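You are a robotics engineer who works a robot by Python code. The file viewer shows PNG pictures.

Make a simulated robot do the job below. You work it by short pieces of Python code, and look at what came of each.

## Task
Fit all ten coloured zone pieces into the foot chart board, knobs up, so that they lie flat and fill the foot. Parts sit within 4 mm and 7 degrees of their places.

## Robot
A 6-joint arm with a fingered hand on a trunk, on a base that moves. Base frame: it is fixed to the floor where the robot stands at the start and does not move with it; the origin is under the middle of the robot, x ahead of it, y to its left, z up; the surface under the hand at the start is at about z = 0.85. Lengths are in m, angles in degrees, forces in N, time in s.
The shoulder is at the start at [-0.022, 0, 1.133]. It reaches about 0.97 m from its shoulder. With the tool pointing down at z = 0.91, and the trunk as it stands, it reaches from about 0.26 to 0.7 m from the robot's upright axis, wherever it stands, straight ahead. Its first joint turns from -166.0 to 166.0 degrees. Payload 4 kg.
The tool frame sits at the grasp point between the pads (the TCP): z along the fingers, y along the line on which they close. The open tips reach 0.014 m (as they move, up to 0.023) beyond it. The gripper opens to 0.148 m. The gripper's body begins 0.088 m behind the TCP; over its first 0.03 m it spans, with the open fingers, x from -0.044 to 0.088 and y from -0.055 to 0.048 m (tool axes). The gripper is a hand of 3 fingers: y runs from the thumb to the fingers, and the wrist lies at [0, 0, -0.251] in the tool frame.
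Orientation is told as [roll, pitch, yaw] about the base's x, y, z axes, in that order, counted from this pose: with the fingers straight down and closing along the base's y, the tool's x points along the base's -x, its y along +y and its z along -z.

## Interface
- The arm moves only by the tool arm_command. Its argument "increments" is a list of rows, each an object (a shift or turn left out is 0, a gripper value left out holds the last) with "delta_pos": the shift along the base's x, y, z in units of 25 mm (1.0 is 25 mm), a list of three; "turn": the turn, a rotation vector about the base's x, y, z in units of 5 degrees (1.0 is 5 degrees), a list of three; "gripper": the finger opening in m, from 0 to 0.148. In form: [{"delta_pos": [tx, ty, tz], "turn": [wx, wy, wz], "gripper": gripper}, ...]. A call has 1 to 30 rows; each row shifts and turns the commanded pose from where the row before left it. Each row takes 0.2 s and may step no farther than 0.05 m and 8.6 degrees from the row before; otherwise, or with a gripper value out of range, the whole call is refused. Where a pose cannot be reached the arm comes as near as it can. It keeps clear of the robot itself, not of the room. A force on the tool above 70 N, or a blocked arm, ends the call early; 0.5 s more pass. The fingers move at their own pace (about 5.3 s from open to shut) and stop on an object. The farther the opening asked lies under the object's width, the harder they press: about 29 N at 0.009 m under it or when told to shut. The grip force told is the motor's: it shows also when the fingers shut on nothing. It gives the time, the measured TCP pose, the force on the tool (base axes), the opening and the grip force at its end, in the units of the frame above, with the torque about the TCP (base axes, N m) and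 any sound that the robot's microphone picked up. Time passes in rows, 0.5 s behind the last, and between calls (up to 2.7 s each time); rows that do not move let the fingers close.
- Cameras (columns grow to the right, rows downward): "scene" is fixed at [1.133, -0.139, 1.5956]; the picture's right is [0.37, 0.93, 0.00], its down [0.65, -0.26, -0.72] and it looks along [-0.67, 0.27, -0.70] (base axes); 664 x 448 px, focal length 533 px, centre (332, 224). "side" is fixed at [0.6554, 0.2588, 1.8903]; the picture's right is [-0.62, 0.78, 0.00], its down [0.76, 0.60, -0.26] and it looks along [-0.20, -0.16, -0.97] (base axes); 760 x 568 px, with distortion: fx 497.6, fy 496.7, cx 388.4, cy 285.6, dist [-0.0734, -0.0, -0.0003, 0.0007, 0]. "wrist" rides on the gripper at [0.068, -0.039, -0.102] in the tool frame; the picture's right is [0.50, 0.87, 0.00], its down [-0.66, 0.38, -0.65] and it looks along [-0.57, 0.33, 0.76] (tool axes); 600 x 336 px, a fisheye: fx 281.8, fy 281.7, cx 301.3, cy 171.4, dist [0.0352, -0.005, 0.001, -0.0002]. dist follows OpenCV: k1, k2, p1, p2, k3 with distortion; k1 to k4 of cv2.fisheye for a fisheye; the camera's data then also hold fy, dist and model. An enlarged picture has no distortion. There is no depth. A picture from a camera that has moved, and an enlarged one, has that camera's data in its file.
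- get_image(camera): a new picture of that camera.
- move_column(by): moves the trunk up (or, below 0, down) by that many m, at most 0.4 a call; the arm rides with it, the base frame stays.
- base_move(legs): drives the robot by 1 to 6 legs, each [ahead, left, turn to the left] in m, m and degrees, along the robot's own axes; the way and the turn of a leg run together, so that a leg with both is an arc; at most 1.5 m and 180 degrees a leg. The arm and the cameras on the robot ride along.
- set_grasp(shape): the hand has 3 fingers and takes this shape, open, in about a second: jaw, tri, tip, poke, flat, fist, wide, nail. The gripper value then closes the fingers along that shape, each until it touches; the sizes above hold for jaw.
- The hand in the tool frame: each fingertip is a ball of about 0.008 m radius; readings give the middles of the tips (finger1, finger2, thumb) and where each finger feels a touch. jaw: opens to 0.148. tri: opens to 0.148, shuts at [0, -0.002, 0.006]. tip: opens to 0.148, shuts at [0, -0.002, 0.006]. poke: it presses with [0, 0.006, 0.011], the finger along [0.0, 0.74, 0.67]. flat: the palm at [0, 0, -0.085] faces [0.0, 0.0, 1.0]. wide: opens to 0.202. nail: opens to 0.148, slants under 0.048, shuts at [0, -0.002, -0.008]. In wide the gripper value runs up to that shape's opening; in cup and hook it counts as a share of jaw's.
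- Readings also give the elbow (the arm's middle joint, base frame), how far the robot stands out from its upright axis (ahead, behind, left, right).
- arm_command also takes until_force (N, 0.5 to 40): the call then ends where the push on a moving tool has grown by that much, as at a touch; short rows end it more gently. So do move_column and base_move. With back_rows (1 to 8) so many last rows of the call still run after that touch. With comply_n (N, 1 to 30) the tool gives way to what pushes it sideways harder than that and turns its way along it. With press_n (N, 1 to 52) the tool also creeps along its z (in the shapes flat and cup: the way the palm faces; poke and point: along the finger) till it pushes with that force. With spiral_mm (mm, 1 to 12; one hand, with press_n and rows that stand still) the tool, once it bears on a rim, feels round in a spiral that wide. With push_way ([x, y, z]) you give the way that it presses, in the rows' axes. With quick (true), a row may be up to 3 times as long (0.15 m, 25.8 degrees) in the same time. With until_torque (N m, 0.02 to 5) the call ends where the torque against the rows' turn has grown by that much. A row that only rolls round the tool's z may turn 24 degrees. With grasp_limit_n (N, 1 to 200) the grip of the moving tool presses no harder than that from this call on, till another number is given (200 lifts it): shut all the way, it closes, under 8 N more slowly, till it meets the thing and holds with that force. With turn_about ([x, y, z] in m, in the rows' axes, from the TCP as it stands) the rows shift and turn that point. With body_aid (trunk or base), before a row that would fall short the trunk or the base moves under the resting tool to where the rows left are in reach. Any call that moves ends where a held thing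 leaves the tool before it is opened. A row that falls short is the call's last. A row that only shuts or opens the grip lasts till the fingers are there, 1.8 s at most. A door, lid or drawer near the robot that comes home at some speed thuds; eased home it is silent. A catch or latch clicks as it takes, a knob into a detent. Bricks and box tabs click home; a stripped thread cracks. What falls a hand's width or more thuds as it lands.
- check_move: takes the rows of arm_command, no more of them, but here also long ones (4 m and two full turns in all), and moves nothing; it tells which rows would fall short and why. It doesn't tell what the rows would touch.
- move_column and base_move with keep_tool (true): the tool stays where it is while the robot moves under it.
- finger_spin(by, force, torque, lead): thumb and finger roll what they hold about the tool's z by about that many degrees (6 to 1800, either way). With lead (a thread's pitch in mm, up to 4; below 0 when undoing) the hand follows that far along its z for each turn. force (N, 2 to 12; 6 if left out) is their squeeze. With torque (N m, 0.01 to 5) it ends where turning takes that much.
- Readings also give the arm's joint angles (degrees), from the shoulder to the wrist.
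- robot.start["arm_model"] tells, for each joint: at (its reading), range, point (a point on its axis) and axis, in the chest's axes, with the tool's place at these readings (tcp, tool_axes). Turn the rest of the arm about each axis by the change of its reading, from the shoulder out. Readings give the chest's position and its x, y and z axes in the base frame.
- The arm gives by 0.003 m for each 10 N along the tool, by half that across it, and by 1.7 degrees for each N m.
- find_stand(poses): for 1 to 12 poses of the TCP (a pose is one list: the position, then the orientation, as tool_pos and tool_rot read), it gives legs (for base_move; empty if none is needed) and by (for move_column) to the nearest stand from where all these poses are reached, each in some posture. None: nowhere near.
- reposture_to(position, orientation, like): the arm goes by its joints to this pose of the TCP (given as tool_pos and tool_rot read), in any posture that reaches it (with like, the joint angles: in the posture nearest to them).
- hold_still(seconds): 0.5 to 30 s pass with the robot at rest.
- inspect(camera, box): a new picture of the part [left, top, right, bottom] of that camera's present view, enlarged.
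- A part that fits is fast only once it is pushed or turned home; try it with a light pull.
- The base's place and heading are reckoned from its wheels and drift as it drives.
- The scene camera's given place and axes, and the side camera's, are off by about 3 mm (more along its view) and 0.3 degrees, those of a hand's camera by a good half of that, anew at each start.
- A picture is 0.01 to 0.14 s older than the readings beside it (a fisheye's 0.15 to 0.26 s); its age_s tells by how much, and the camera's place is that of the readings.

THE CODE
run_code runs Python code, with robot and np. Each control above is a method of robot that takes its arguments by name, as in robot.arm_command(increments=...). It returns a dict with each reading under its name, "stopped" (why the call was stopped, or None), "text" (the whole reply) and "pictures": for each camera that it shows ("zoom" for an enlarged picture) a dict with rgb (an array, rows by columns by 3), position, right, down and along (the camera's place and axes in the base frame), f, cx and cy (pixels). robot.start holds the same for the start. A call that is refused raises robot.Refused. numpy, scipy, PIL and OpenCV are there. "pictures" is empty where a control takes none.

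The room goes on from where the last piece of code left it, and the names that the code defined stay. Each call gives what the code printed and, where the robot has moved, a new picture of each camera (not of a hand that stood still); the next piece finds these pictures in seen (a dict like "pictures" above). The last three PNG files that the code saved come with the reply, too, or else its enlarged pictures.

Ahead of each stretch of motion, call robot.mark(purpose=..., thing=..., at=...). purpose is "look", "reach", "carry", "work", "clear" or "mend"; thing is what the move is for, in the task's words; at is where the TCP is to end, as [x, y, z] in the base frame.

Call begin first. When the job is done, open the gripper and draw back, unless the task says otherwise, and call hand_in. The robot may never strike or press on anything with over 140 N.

Request:
begin()

```text
The code runs in /workdir/runs/start0.
t: 0.0
tool_pos: [0.3396, 0.064, 1.0951]
tool_rot: [0.0, 0.0, 0.0]
wrist_force: [-0.3, -0.9, -0.2]
moment: [-0.01, -0.03, 0.0]
gripper_width: 0.1477
grasp_force: 0.1
shape: jaw
fingertips: [[0.0707, 0.0409, 0.0065], [-0.0707, 0.0411, 0.0063], [-0.0002, -0.0823, 0.0062]]
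joint angles: [-10.8, -3.8, 0.0, 120.5, -1.6, 56.3, -78.3]
elbow: [0.0394, 0.0027, 1.503]
trunk travel left (down, up): [-0.282, 0.035]
robot x, y, heading: [0.0057, 0.0017, -0.1]
stands out: [0.422, 0.272, 0.332, 0.26]
chest position: [-0.0509, -0.0002, 1.1371]
chest axes: [[0.9923, 0.0, -0.124], [0.0, 1.0, 0.0], [0.124, 0.0, 0.9923]]
at 0 s; pictures: scene, wrist, side
```

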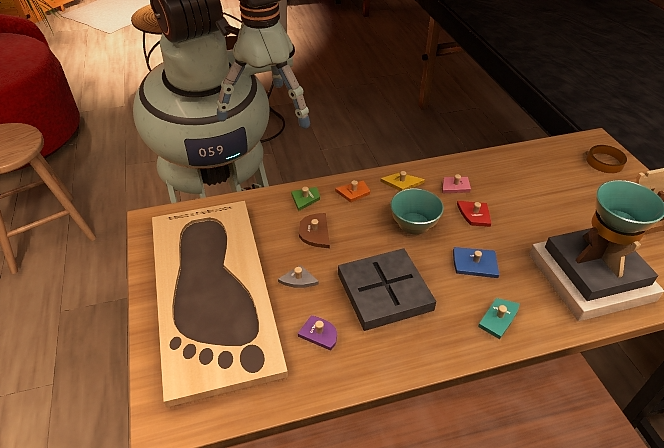

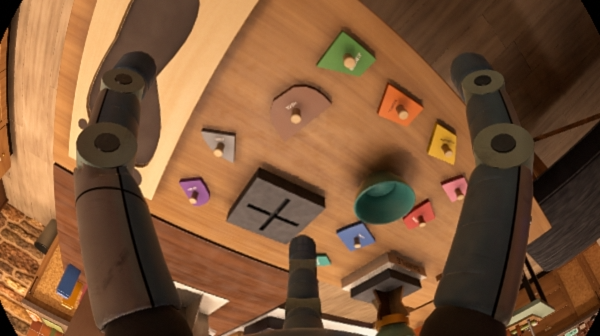

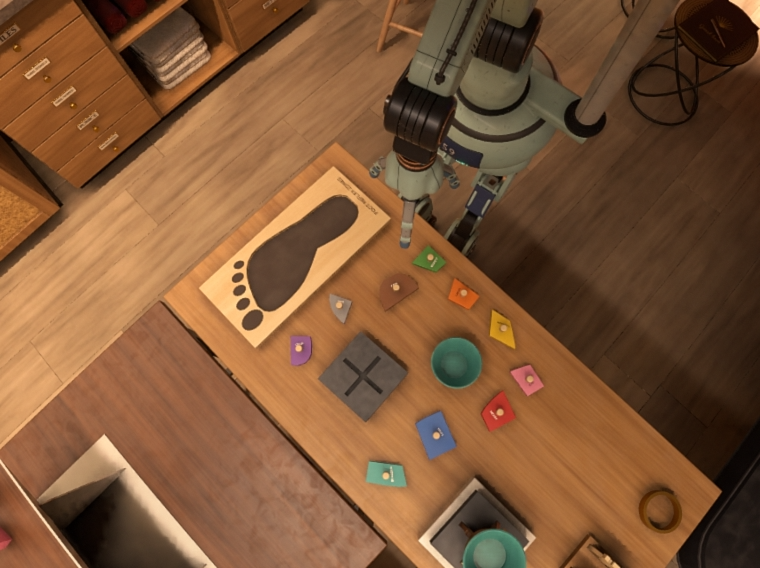

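```python
import numpy as np, cv2, json
from PIL import Image
print(robot.start.keys())
for k,v in robot.start['pictures'].items():
    print(k,{a:(b if a!='rgb' else b.shape) for a,b in v.items()})
print(robot.start['arm_model'])
r=robot.inspect(camera='side',box=[190,155,400,355])
print(r['text'])
z=r['pictures']['zoom']
print({a:(b if a!='rgb' else b.shape) for a,b in z.items()})
```

```text
dict_keys(['stopped', 'text', 't', 'tool_pos', 'tool_rot', 'wrist_force', 'moment', 'gripper_width', 'grasp_force', 'shape', 'fingertips', 'joint angles', 'elbow', 'trunk travel left (down, up)', 'robot x, y, heading', 'stands out', 'chest position', 'chest axes', 'pictures', 'arm_model'])
scene {'position': array([ 1.133 , -0.139 ,  1.5956]), 'right': array([0.3706, 0.9288, 0.    ]), 'down': array([ 0.6483, -0.2587, -0.7161]), 'along': array([-0.6651,  0.2653, -0.698 ]), 'f': 533.3, 'cx': 332.0, 'cy': 224.0, 'age_s': 0.033, 'rgb': (448, 664, 3)}
wrist {'position': array([0.2724, 0.0243, 1.1962]), 'right': array([-0.5005,  0.8657, -0.0011]), 'down': array([0.6558, 0.3799, 0.6524]), 'along': array([ 0.5652,  0.3259, -0.7579]), 'f': 281.8, 'cx': 301.3, 'cy': 171.4, 'fy': 281.7, 'dist': array([ 0.0352, -0.005 ,  0.001 , -0.0002]), 'model': 'fisheye', 'age_s': 0.206, 'rgb': (336, 600, 3)}
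side {'position': array([0.6554, 0.2588, 1.8903]), 'right': array([-0.621 ,  0.7838,  0.    ]), 'down': array([ 0.7578,  0.6004, -0.2555]), 'along': array([-0.2002, -0.1586, -0.9668]), 'f': 497.6, 'cx': 388.4, 'cy': 285.6, 'fy': 496.7, 'dist': array([-0.0734, -0.    , -0.0003,  0.0007,  0.    ]), 'model': 'radial', 'age_s': 0.042, 'rgb': (568, 760, 3)}
{'at': [-10.85, -3.84, 0.0, 120.55, -1.61, 56.31, -78.34], 'range': [[-164.0, 164.0], [-84.0, 118.0], [0.0, 0.0], [2.0, 147.0], [-164.0, 164.0], [-115.0, 115.0], [-172.0, 172.0]], 'point': [[0.03, 0.0, -0.1675], [0.03, 0.0, 0.0], [0.0226, -0.0014, 0.1121], [0.0426, 0.0024, 0.3761], [0.1565, 0.0242, 0.3604], [0.3626, 0.0638, 0.2547], [0.3713, 0.0637, 0.1853]], 'axis': [[0.0, 0.0, -1.0], [-0.1882, 0.9821, 0.0], [0.0, 0.0, 0.0], [-0.1882, 0.9821, 0.0], [0.8773, 0.1682, -0.4495], [-0.2006, 0.9794, -0.0251], [0.1239, -0.0001, -0.9923]], 'slides': [False, False, False, False, False, False, False], 'tcp': [0.3937, 0.0637, 0.006], 'tool_axes': [[-0.9923, 0.0, -0.1239], [0.0, 1.0, -0.0001], [0.1239, -0.0001, -0.9923]]}
2.79 times; it has an f, cx and cy of its own
{'position': array([0.6554, 0.2588, 1.8903]), 'right': array([-0.621 ,  0.7838,  0.    ]), 'down': array([ 0.7578,  0.6004, -0.2555]), 'along': array([-0.2002, -0.1586, -0.9668]), 'f': 1388.3, 'cx': 645.6, 'cy': 371.4, 'age_s': 0.042, 'rgb': (568, 760, 3)}
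at 0 s; pictures: 002_zoom.png
```

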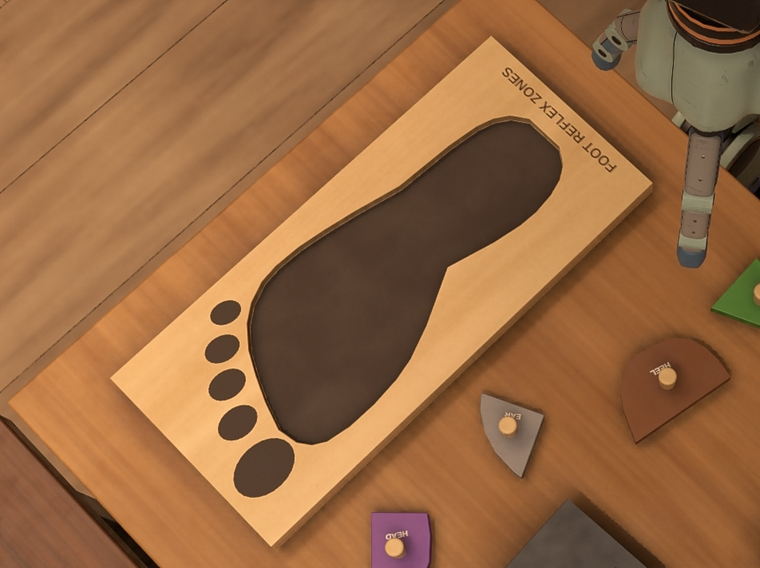

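```python
import pickle
names=['green','orange','yellow','pink','red','blue','teal','brown','grey','purple']
sidepx=dict(green=(430,259),orange=(463,294),yellow=(503,329),pink=(528,380),red=(499,411),blue=(436,435),teal=(386,474),brown=(398,290),grey=(340,306),purple=(300,350))
scenepx=dict(green=(306,196),orange=(353,189),yellow=(403,179),pink=(457,183),red=(475,211),blue=(476,260),teal=(500,316),brown=(314,229),grey=(298,275),purple=(318,331))
Z={}
for n in names:
    u,v=sidepx[n]
    Z['side',n]=robot.inspect(camera='side',box=[u-63,v-47,u+63,v+47])['pictures']['zoom']
    u,v=scenepx[n]
    Z['scene',n]=robot.inspect(camera='scene',box=[u-55,v-37,u+55,v+37])['pictures']['zoom']
def sheet(ims,cols,fn):
    h,w=ims[0].shape[:2]
    rows=(len(ims)+cols-1)//cols
    S=np.zeros((rows*h,cols*w,3),np.uint8)
    for i,im in enumerate(ims):
        S[(i//cols)*h:(i//cols+1)*h,(i%cols)*w:(i%cols+1)*w]=im
    Image.fromarray(S).save(fn)
sheet([Z['side',n]['rgb'][84:484,180:580] for n in names],4,'a.png')
sheet([Z['scene',n]['rgb'][24:424,132:532] for n in names],4,'b.png')
print({a:(b if a!='rgb' else b.shape) for a,b in Z['side','green'].items()})
```

```text
{'position': array([0.6554, 0.2588, 1.8903]), 'right': array([-0.621 ,  0.7838,  0.    ]), 'down': array([ 0.7578,  0.6004, -0.2555]), 'along': array([-0.2002, -0.1586, -0.9668]), 'f': 2989.9, 'cx': 128.5, 'cy': 444.9, 'age_s': 0.042, 'rgb': (568, 760, 3)}
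at 0 s; pictures: a.png, b.png
```

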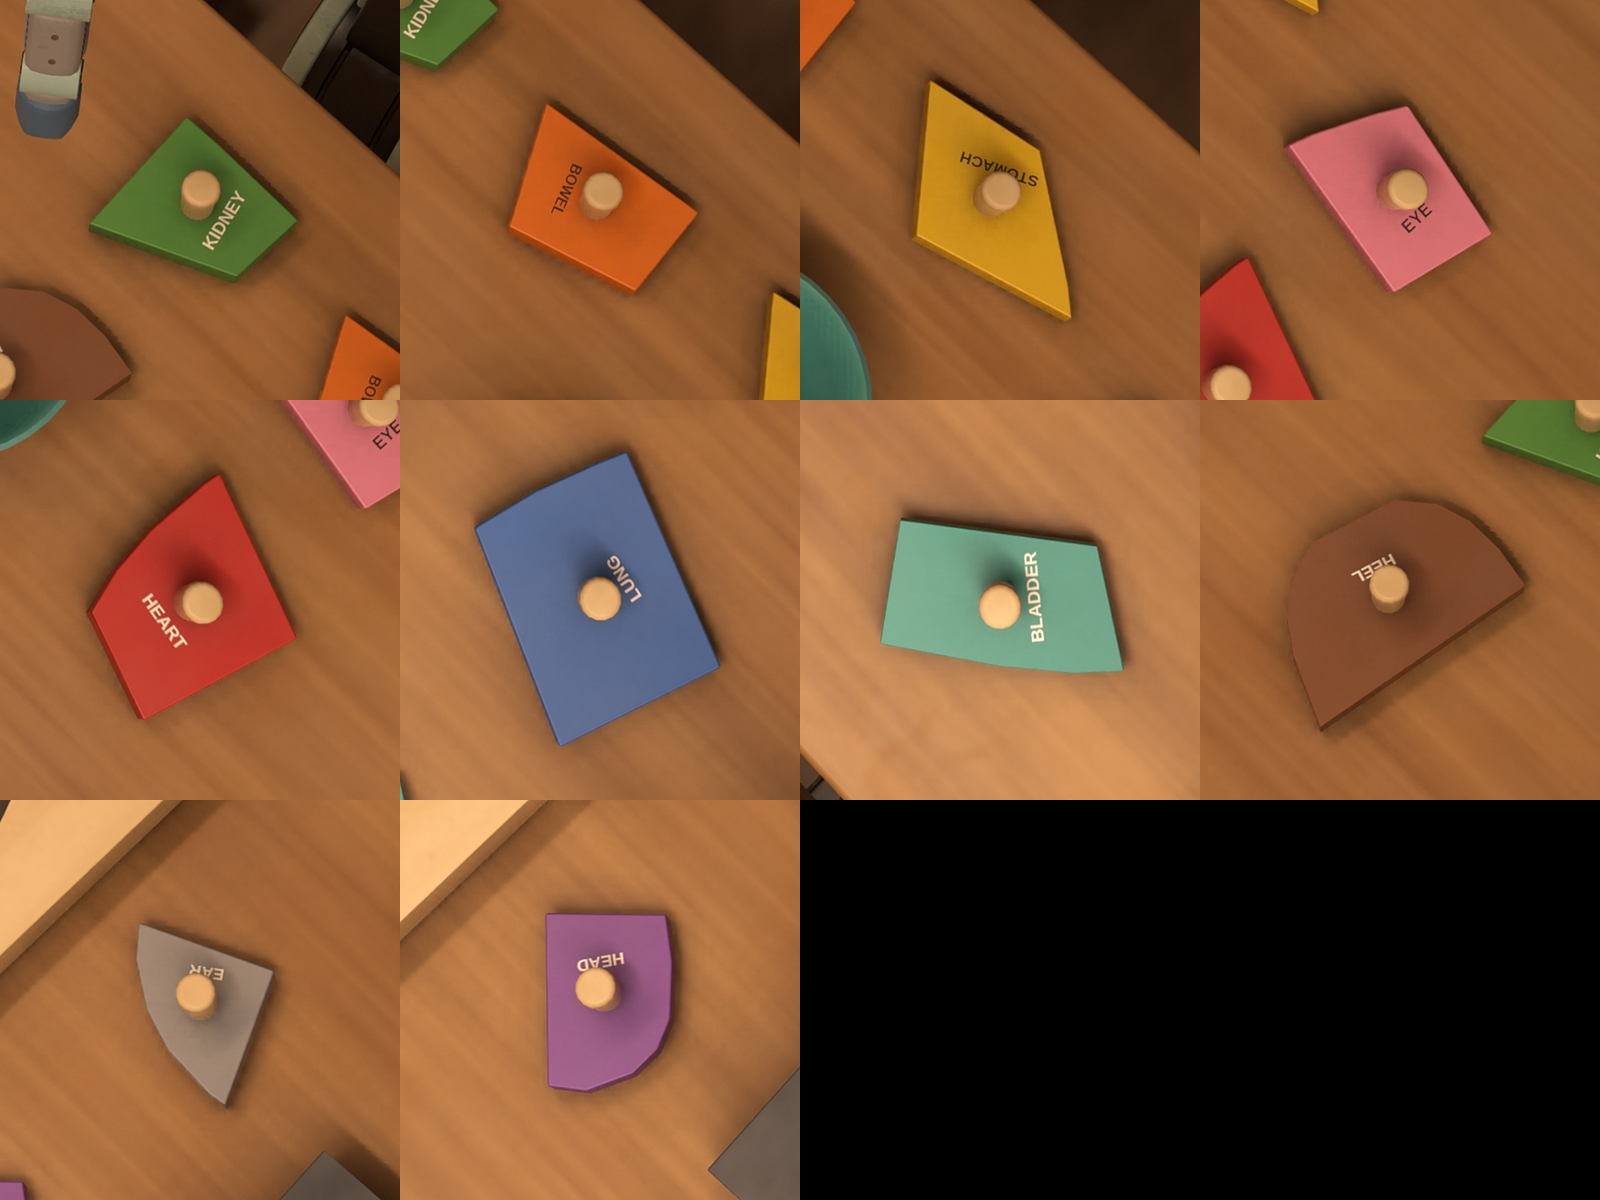

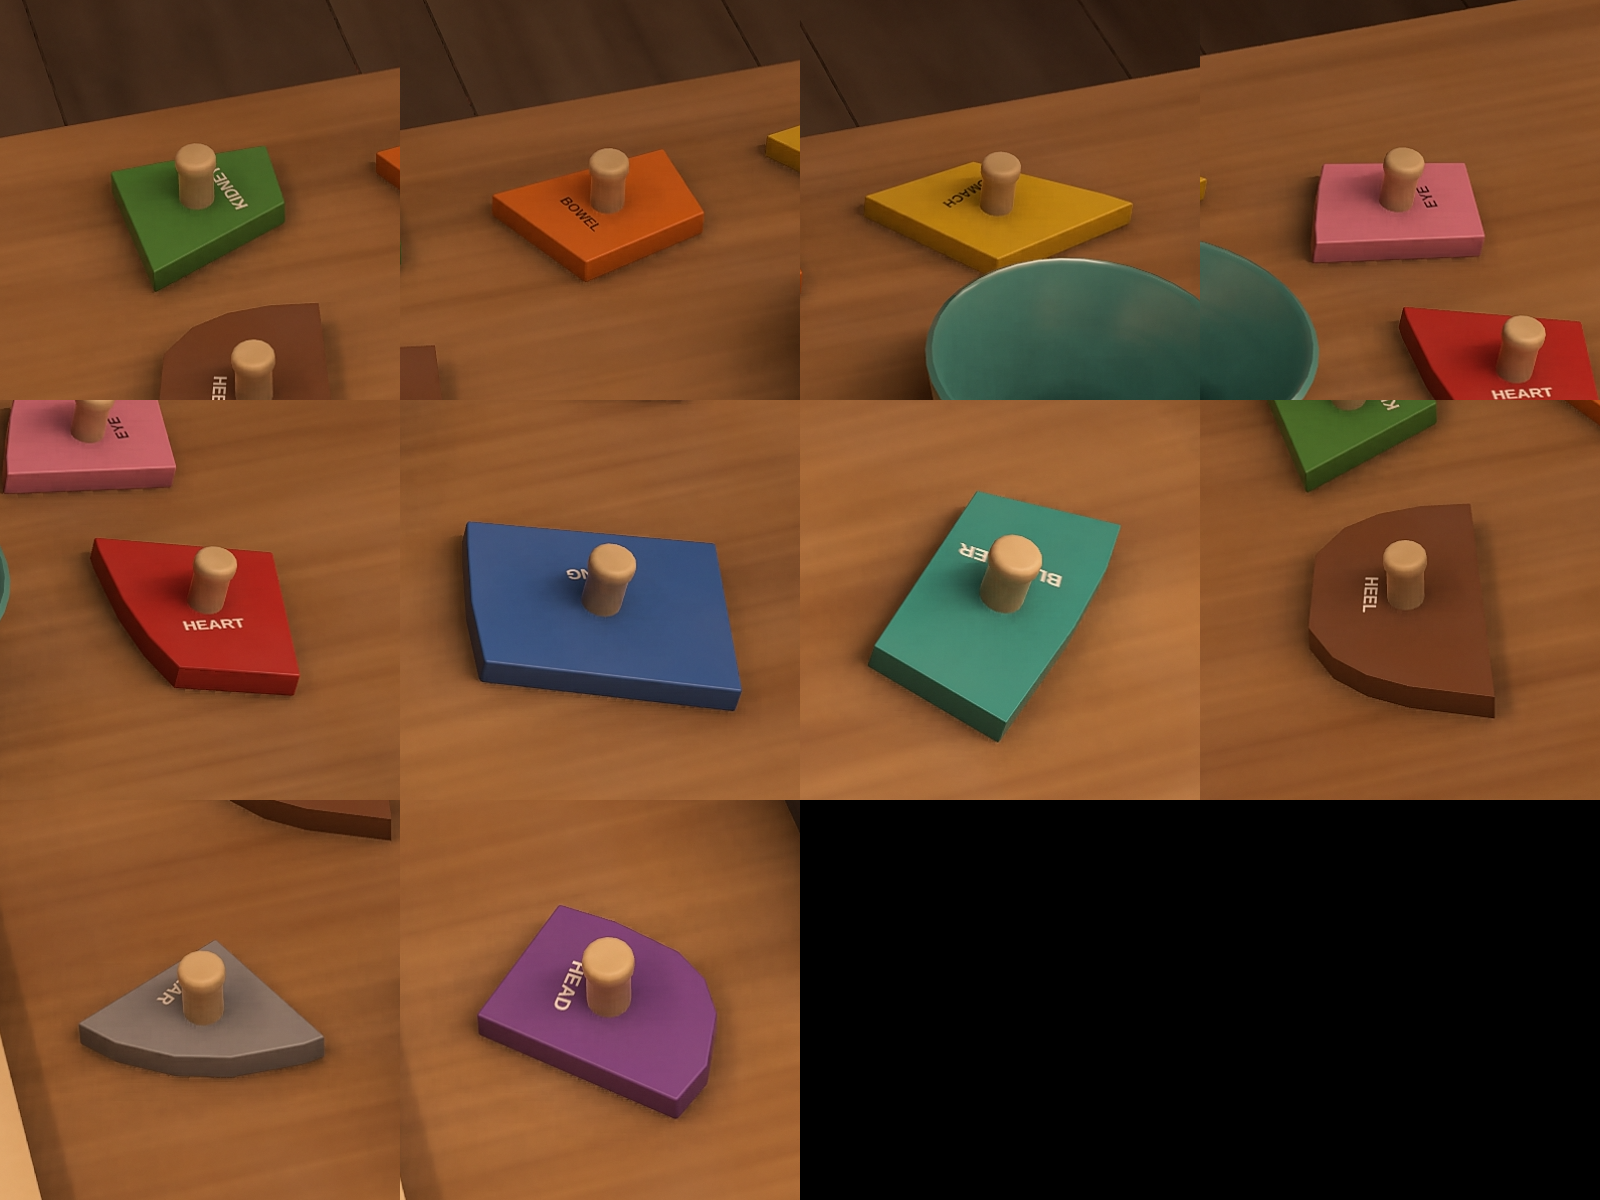

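```python
def cam_R(p): 
    R=np.array([p['right'],p['down'],p['along']],float)
    U,S,Vt=np.linalg.svd(R); return U@Vt
def mosaic(camera,box,zoom=6):
    W,H={'side':(760,568),'scene':(664,448),'wrist':(600,336)}[camera]
    w,h=W/zoom,H/zoom
    l,t,r,b=box
    nx=max(1,int(np.ceil((r-l-w)/(w*0.85)))+1); ny=max(1,int(np.ceil((b-t-h)/(h*0.85)))+1)
    tiles=[]
    for x in np.linspace(l,max(l,r-w),nx):
        for y in np.linspace(t,max(t,b-h),ny):
            tiles.append(robot.inspect(camera=camera,box=[int(x),int(y),int(x)+int(w),int(y)+int(h)])['pictures']['zoom'])
    f=3000.0 if camera=='side' else 3200.0
    x0=min(-p['cx']/p['f'] for p in tiles); x1=max((W-p['cx'])/p['f'] for p in tiles)
    y0=min(-p['cy']/p['f'] for p in tiles); y1=max((H-p['cy'])/p['f'] for p in tiles)
    cx,cy=np.ceil(-x0*f),np.ceil(-y0*f)
    OW,OH=int(x1*f+cx),int(y1*f+cy)
    acc=np.zeros((OH,OW,3),np.float32); ws=np.zeros((OH,OW),np.float32)
    wy=np.minimum(np.arange(H)+.5,H-.5-np.arange(H)); wx=np.minimum(np.arange(W)+.5,W-.5-np.arange(W))
    wt=np.clip(np.minimum(wy[:,None],wx[None,:])-2,0,40).astype(np.float32)
    for p in tiles:
        s=f/p['f']
        M=np.array([[s,0,cx-s*p['cx']+0.5*(s-1)],[0,s,cy-s*p['cy']+0.5*(s-1)]])
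        ww=cv2.warpAffine(wt,M,(OW,OH))
        acc+=cv2.warpAffine(p['rgb'].astype(np.float32),M,(OW,OH),flags=cv2.INTER_CUBIC)*ww[...,None]; ws+=ww
    out=dict(tiles[0]); out.update(f=f,cx=cx,cy=cy,rgb=np.clip(acc/np.maximum(ws,1e-6)[...,None],0,255).astype(np.uint8),cam=camera)
    return out
M0={'side':mosaic('side',[160,130,570,510]),'scene':mosaic('scene',[130,60,540,420])}
for k in M0:
    print(k,M0[k]['rgb'].shape,M0[k]['cx'],M0[k]['cy'])
pickle.dump(M0,open('M0.pkl','wb'))
Image.fromarray(M0['side']['rgb'][100:1500,200:1700]).save('a.png')
Image.fromarray(M0['scene']['rgb'][750:2200,0:1300]).save('b.png')
```

```text
side (2360, 2554, 3) 1431.0 965.0
scene (2155, 2455, 3) 1213.0 985.0
at 0 s; pictures: a.png, b.png
```

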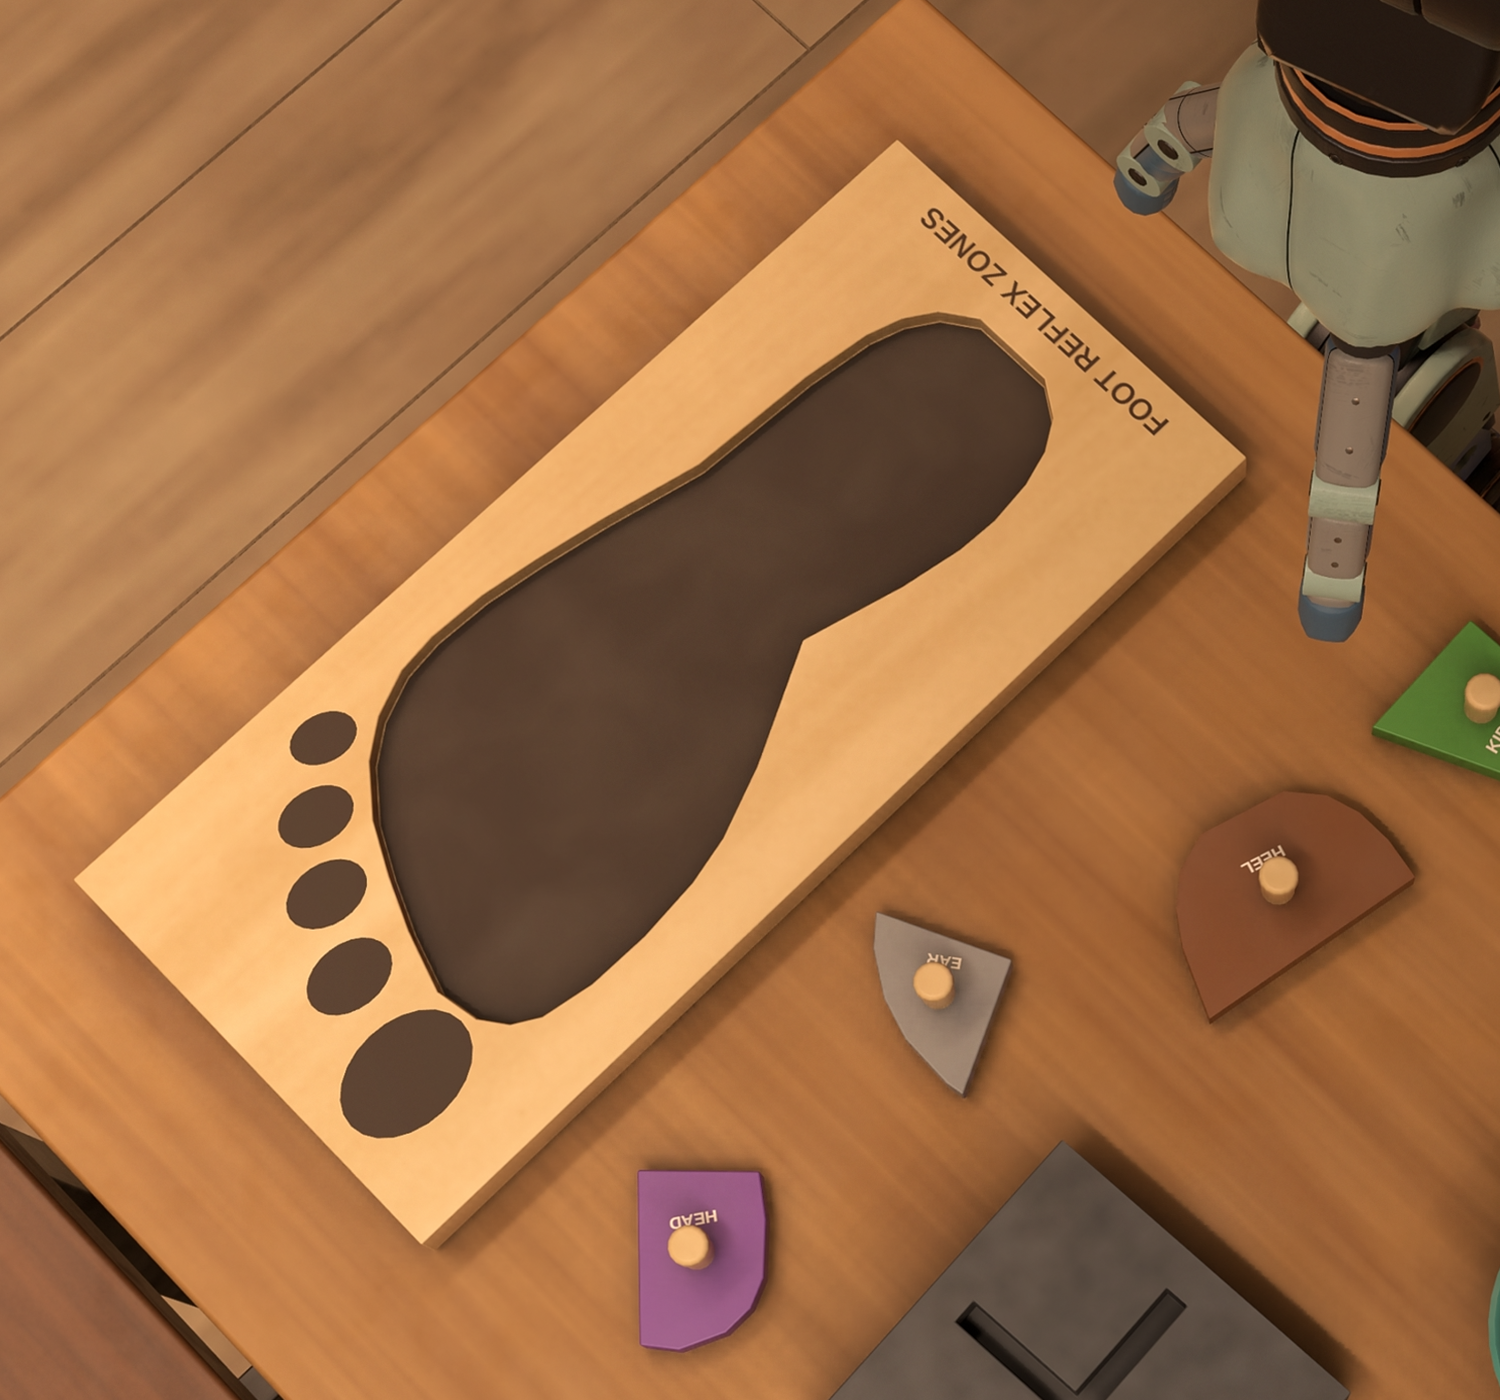

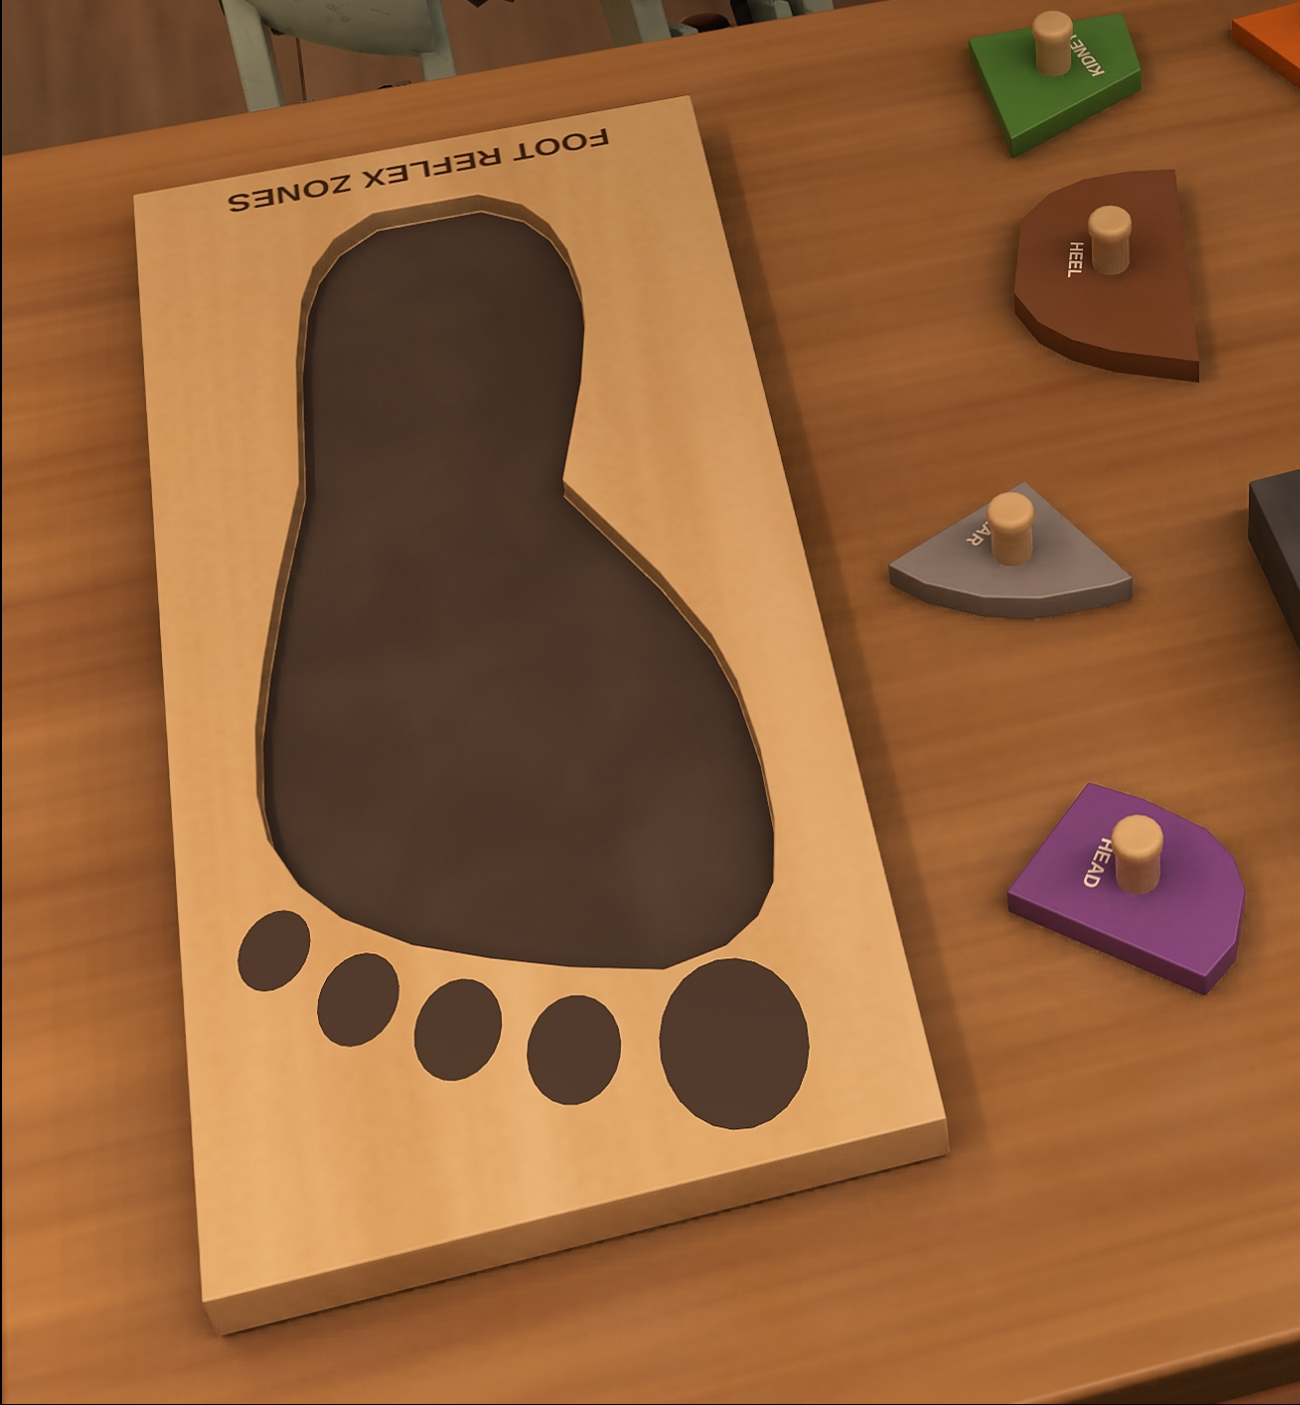

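```python
from scipy.spatial.transform import Rotation as Rot
from scipy.optimize import least_squares
def nrm(p,u,v): return np.array([(u-p['cx'])/p['f'],(v-p['cy'])/p['f']])
def sheetpt(cam,n,x,y):
    i=names.index(n); x-=400*(i%4); y-=400*(i//4)
    ox,oy=(180,84) if cam=='side' else (132,24)
    return nrm(Z[cam,n],x+ox+.5,y+oy+.5)
corr=[] # (class, side, scene)
for s,c in [((897,141),(134,196)),((1246,459),(690,96)),((424,1244),(946,1119)),((75,880),(203,1302))]:
    corr.append(('board',nrm(M0['side'],s[0]+200.5,s[1]+100.5),nrm(M0['scene'],c[0]+.5,c[1]+750.5)))
for s,c in [((803,640),(563,480)),((323,738),(274,951)),((316,816),(358,1000)),((326,894),(458,1030)),((349,976),(574,1050)),((406,1073),(734,1044))]:
    corr.append(('board',nrm(M0['side'],s[0]+200.5,s[1]+100.5),nrm(M0['scene'],c[0]+.5,c[1]+750.5)))
kn=dict(green=((201,188),(196,156)),orange=((603,190),(609,161)),yellow=((1002,190),(1001,164)),pink=((1408,188),(1404,160)),red=((202,602),(215,561)),blue=((600,598),(612,561)),teal=((1000,607),(1016,555)),brown=((1389,583),(1405,554)),grey=((196,994),(202,967)),purple=((595,988),(608,957)))
for n in names: corr.append(('knob',sheetpt('side',n,*kn[n][0]),sheetpt('scene',n,*kn[n][1])))
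pc=dict(green=[((187,119),(111,173)),((297,219),(267,146)),((236,276),(284,203)),((90,224),(154,272))],
 orange=[((547,104),(493,196)),((698,212),(664,150)),((635,289),(703,213)),((510,226),(586,262))],
 yellow=[((931,81),(866,196)),((1040,150),(974,162)),((1071,316),(1132,203)),((917,236),(998,259))],
 pink=[((1289,146),(1324,164)),((1408,106),(1465,163)),((1491,233),(1484,237)),((1395,291),(1316,243))],
 red=[((220,475),(96,538)),((296,636),(272,552)),((145,718),(299,674)),((92,612),(179,667))],
 blue=[((627,453),(468,522)),((719,666),(715,544)),((561,745),(741,690)),((476,528),(485,661))],
 teal=[((901,520),(977,491)),((1098,547),(1120,525)),((1123,670),(1005,722)),((881,643),(873,646))]]
 if False else dict(
 green=[((187,119),(111,173)),((297,219),(267,146)),((236,276),(284,203)),((90,224),(154,272))],
 orange=[((547,104),(493,196)),((698,212),(664,150)),((635,289),(703,213)),((510,226),(586,262))])
```

```text
Traceback (most recent call last):
  File "code4", line 22
    teal=[((901,520),(977,491)),((1098,547),(1120,525)),((1123,670),(1005,722)),((881,643),(873,646))]]
                                                                                                      ^
SyntaxError: closing parenthesis ']' does not match opening parenthesis '(' on line 16
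at 0 s; pictures: none, as the robot has not moved
```

```python
from scipy.spatial.transform import Rotation as Rot
from scipy.optimize import least_squares
def nrm(p,u,v): return np.array([(u-p['cx'])/p['f'],(v-p['cy'])/p['f']])
def sheetpt(cam,n,x,y):
    i=names.index(n); x-=400*(i%4); y-=400*(i//4)
    ox,oy=(180,84) if cam=='side' else (132,24)
    return nrm(Z[cam,n],x+ox+.5,y+oy+.5)
CAM0={k:(np.array(M0[k]['position']),cam_R(M0[k])) for k in M0}
def hit(C,q,z):
    d=C[1].T@np.array([q[0],q[1],1.]); return C[0]+d*(z-C[0][2])/d[2]
def tri(Cs,qs):
    A=np.zeros((3,3));b=np.zeros(3);ds=[]
    for C,q in zip(Cs,qs):
        d=C[1].T@np.array([q[0],q[1],1.]); d/=np.linalg.norm(d); P=np.eye(3)-np.outer(d,d); A+=P; b+=P@C[0]; ds.append(P)
    X=np.linalg.solve(A,b); return X,sum(np.linalg.norm(P@(X-C[0])) for P,C in zip(ds,Cs))
corr=[]
for s,c in [((897,141),(134,196)),((1246,459),(690,96)),((424,1244),(946,1119)),((75,880),(203,1302)),((803,640),(563,480)),((323,738),(274,951)),((316,816),(358,1000)),((326,894),(458,1030)),((349,976),(574,1050)),((406,1073),(734,1044))]:
    corr.append(('board','b',nrm(M0['side'],s[0]+200.5,s[1]+100.5),nrm(M0['scene'],c[0]+.5,c[1]+750.5)))
kn=dict(green=((201,188),(196,156)),orange=((603,190),(609,161)),yellow=((1002,190),(1001,164)),pink=((1408,188),(1404,160)),red=((202,602),(215,561)),blue=((600,598),(612,561)),teal=((1000,607),(1016,555)),brown=((1389,583),(1405,554)),grey=((196,994),(202,967)),purple=((595,988),(608,957)))
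for n in names: corr.append(('knob',n,sheetpt('side',n,*kn[n][0]),sheetpt('scene',n,*kn[n][1])))
pc=dict(green=[((187,119),(111,173)),((297,219),(267,146)),((236,276),(284,203)),((90,224),(154,272))],
 orange=[((547,104),(493,196)),((698,212),(664,150)),((635,289),(703,213)),((510,226),(586,262))],
 yellow=[((931,81),(866,196)),((1040,150),(974,162)),((1071,316),(1132,203)),((917,236),(998,259))],
 pink=[((1289,146),(1324,164)),((1408,106),(1465,163)),((1491,233),(1484,237)),((1395,291),(1316,243))],
 red=[((220,475),(96,538)),((296,636),(272,552)),((145,718),(299,674)),((92,612),(179,667))],
 blue=[((627,453),(468,522)),((719,666),(715,544)),((561,745),(741,690)),((476,528),(485,661))],
 teal=[((901,520),(977,491)),((1098,547),(1120,525)),((1123,670),(1005,722)),((881,643),(873,646))])
for n,L in pc.items():
    S=[sheetpt('side',n,*a) for a,b in L]; Cc=[sheetpt('scene',n,*b) for a,b in L]
    for s in S:
        X=hit(CAM0['side'],s,.86); d=[np.linalg.norm(hit(CAM0['scene'],c,.86)-X) for c in Cc]
        corr.append(('piece',n,s,Cc[int(np.argmin(d))]))
np.set_printoptions(precision=4,suppress=True,linewidth=160)
for c,n,s,q in corr:
    X,e=tri([CAM0['side'],CAM0['scene']],[s,q]); print(c,n,X,round(e*1000,2))
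```

```text
board b [ 0.3013 -0.1829  0.8743] 6.61
board b [ 0.3199 -0.0013  0.8735] 6.63
board b [ 0.7176 -0.0427  0.8722] 5.75
board b [ 0.6992 -0.2243  0.874 ] 5.81
board b [ 0.4732 -0.0821  0.8738] 5.82
board b [ 0.607  -0.1912  0.8747] 5.59
board b [ 0.6297 -0.1737  0.8744] 5.5
board b [ 0.6483 -0.1515  0.8747] 5.56
board b [ 0.6649 -0.1252  0.8745] 5.48
board b [ 0.6779 -0.0867  0.8738] 5.38
knob green [0.3399 0.1219 0.8829] 6.14
knob orange [0.3583 0.2238 0.8822] 6.19
knob yellow [0.367  0.3331 0.8815] 6.56
knob pink [0.4192 0.4352 0.8812] 6.64
knob red [0.5103 0.4253 0.8811] 6.57
knob blue [0.6239 0.353  0.881 ] 6.32
knob teal [0.7445 0.3228 0.8811] 6.38
knob brown [0.4376 0.1062 0.883 ] 6.1
knob grey [0.5414 0.0368 0.8832] 6.48
knob purple [0.6622 0.0302 0.8831] 6.1
piece green [0.3156 0.0989 0.8629] 7.01
piece green [0.3218 0.1537 0.8632] 5.5
piece green [0.3522 0.149  0.8628] 6.35
piece green [0.3692 0.0959 0.8631] 6.67
piece orange [0.3393 0.1886 0.8624] 6.41
piece orange [0.3381 0.2545 0.8622] 5.95
piece orange [0.3745 0.2532 0.8622] 6.32
piece orange [0.3836 0.205  0.8627] 6.45
piece yellow [0.3452 0.2922 0.8627] 6.54
piece yellow [0.3416 0.337  0.8623] 6.19
piece yellow [0.3831 0.379  0.8621] 6.28
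piece yellow [0.3935 0.3204 0.8625] 6.82
piece pink [0.4285 0.3978 0.8622] 6.92
piece pink [0.3913 0.4227 0.862 ] 6.65
piece pink [0.4097 0.4697 0.8622] 6.49
piece pink [0.4462 0.4549 0.8611] 6.69
piece red [0.4689 0.4088 0.8623] 6.71
piece red [0.4971 0.4603 0.8625] 6.0
piece red [0.5508 0.4354 0.862 ] 6.36
piece red [0.5336 0.4009 0.862 ] 6.76
piece blue [0.5797 0.3334 0.862 ] 6.61
piece blue [0.6161 0.3994 0.8623] 5.98
piece blue [0.6689 0.373  0.8619] 6.19
piece blue [0.6313 0.3081 0.8623] 6.5
piece teal [0.7454 0.2808 0.8619] 6.46
piece teal [0.7109 0.338  0.862 ] 6.61
piece teal [0.7362 0.3683 0.8623] 6.23
piece teal [0.7796 0.3    0.8621] 6.33
at 0 s; pictures: none, as the robot has not moved
```

```python
wpx=dict(green=(347,57),orange=(401,107),yellow=(444,144),pink=(455,190),red=(420,216),blue=(356,238),brown=(300,110),grey=(219,146),purple=(194,192))
for n,(u,v) in wpx.items():
    Z['wrist',n]=robot.inspect(camera='wrist',box=[u-55,v-31,u+55,v+31])['pictures']['zoom']
print({a:(b if a!='rgb' else b.shape) for a,b in Z['wrist','green'].items()})
print({a:(b if a!='rgb' else b.shape) for a,b in Z['wrist','pink'].items()})
sheet([Z['wrist',n]['rgb'] for n in wpx],3,'a.png')
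Image.fromarray(M0['scene']['rgb'][0:500,400:1300]).save('b.png')
Image.fromarray(M0['side']['rgb'][50:850,1200:2000]).save('c.png')
```

```text
{'position': array([0.2724, 0.0243, 1.1962]), 'right': array([-0.5005,  0.8657, -0.0011]), 'down': array([0.6558, 0.3799, 0.6524]), 'along': array([ 0.5652,  0.3259, -0.7579]), 'f': 1357.9, 'cx': 48.4, 'cy': 904.7, 'age_s': 0.206, 'rgb': (600, 600, 3)}
{'position': array([0.2724, 0.0243, 1.1962]), 'right': array([-0.5005,  0.8657, -0.0011]), 'down': array([0.6558, 0.3799, 0.6524]), 'along': array([ 0.5652,  0.3259, -0.7579]), 'f': 1114.5, 'cx': -405.5, 'cy': 209.9, 'age_s': 0.206, 'rgb': (600, 600, 3)}
at 0 s; pictures: a.png, b.png, c.png
```

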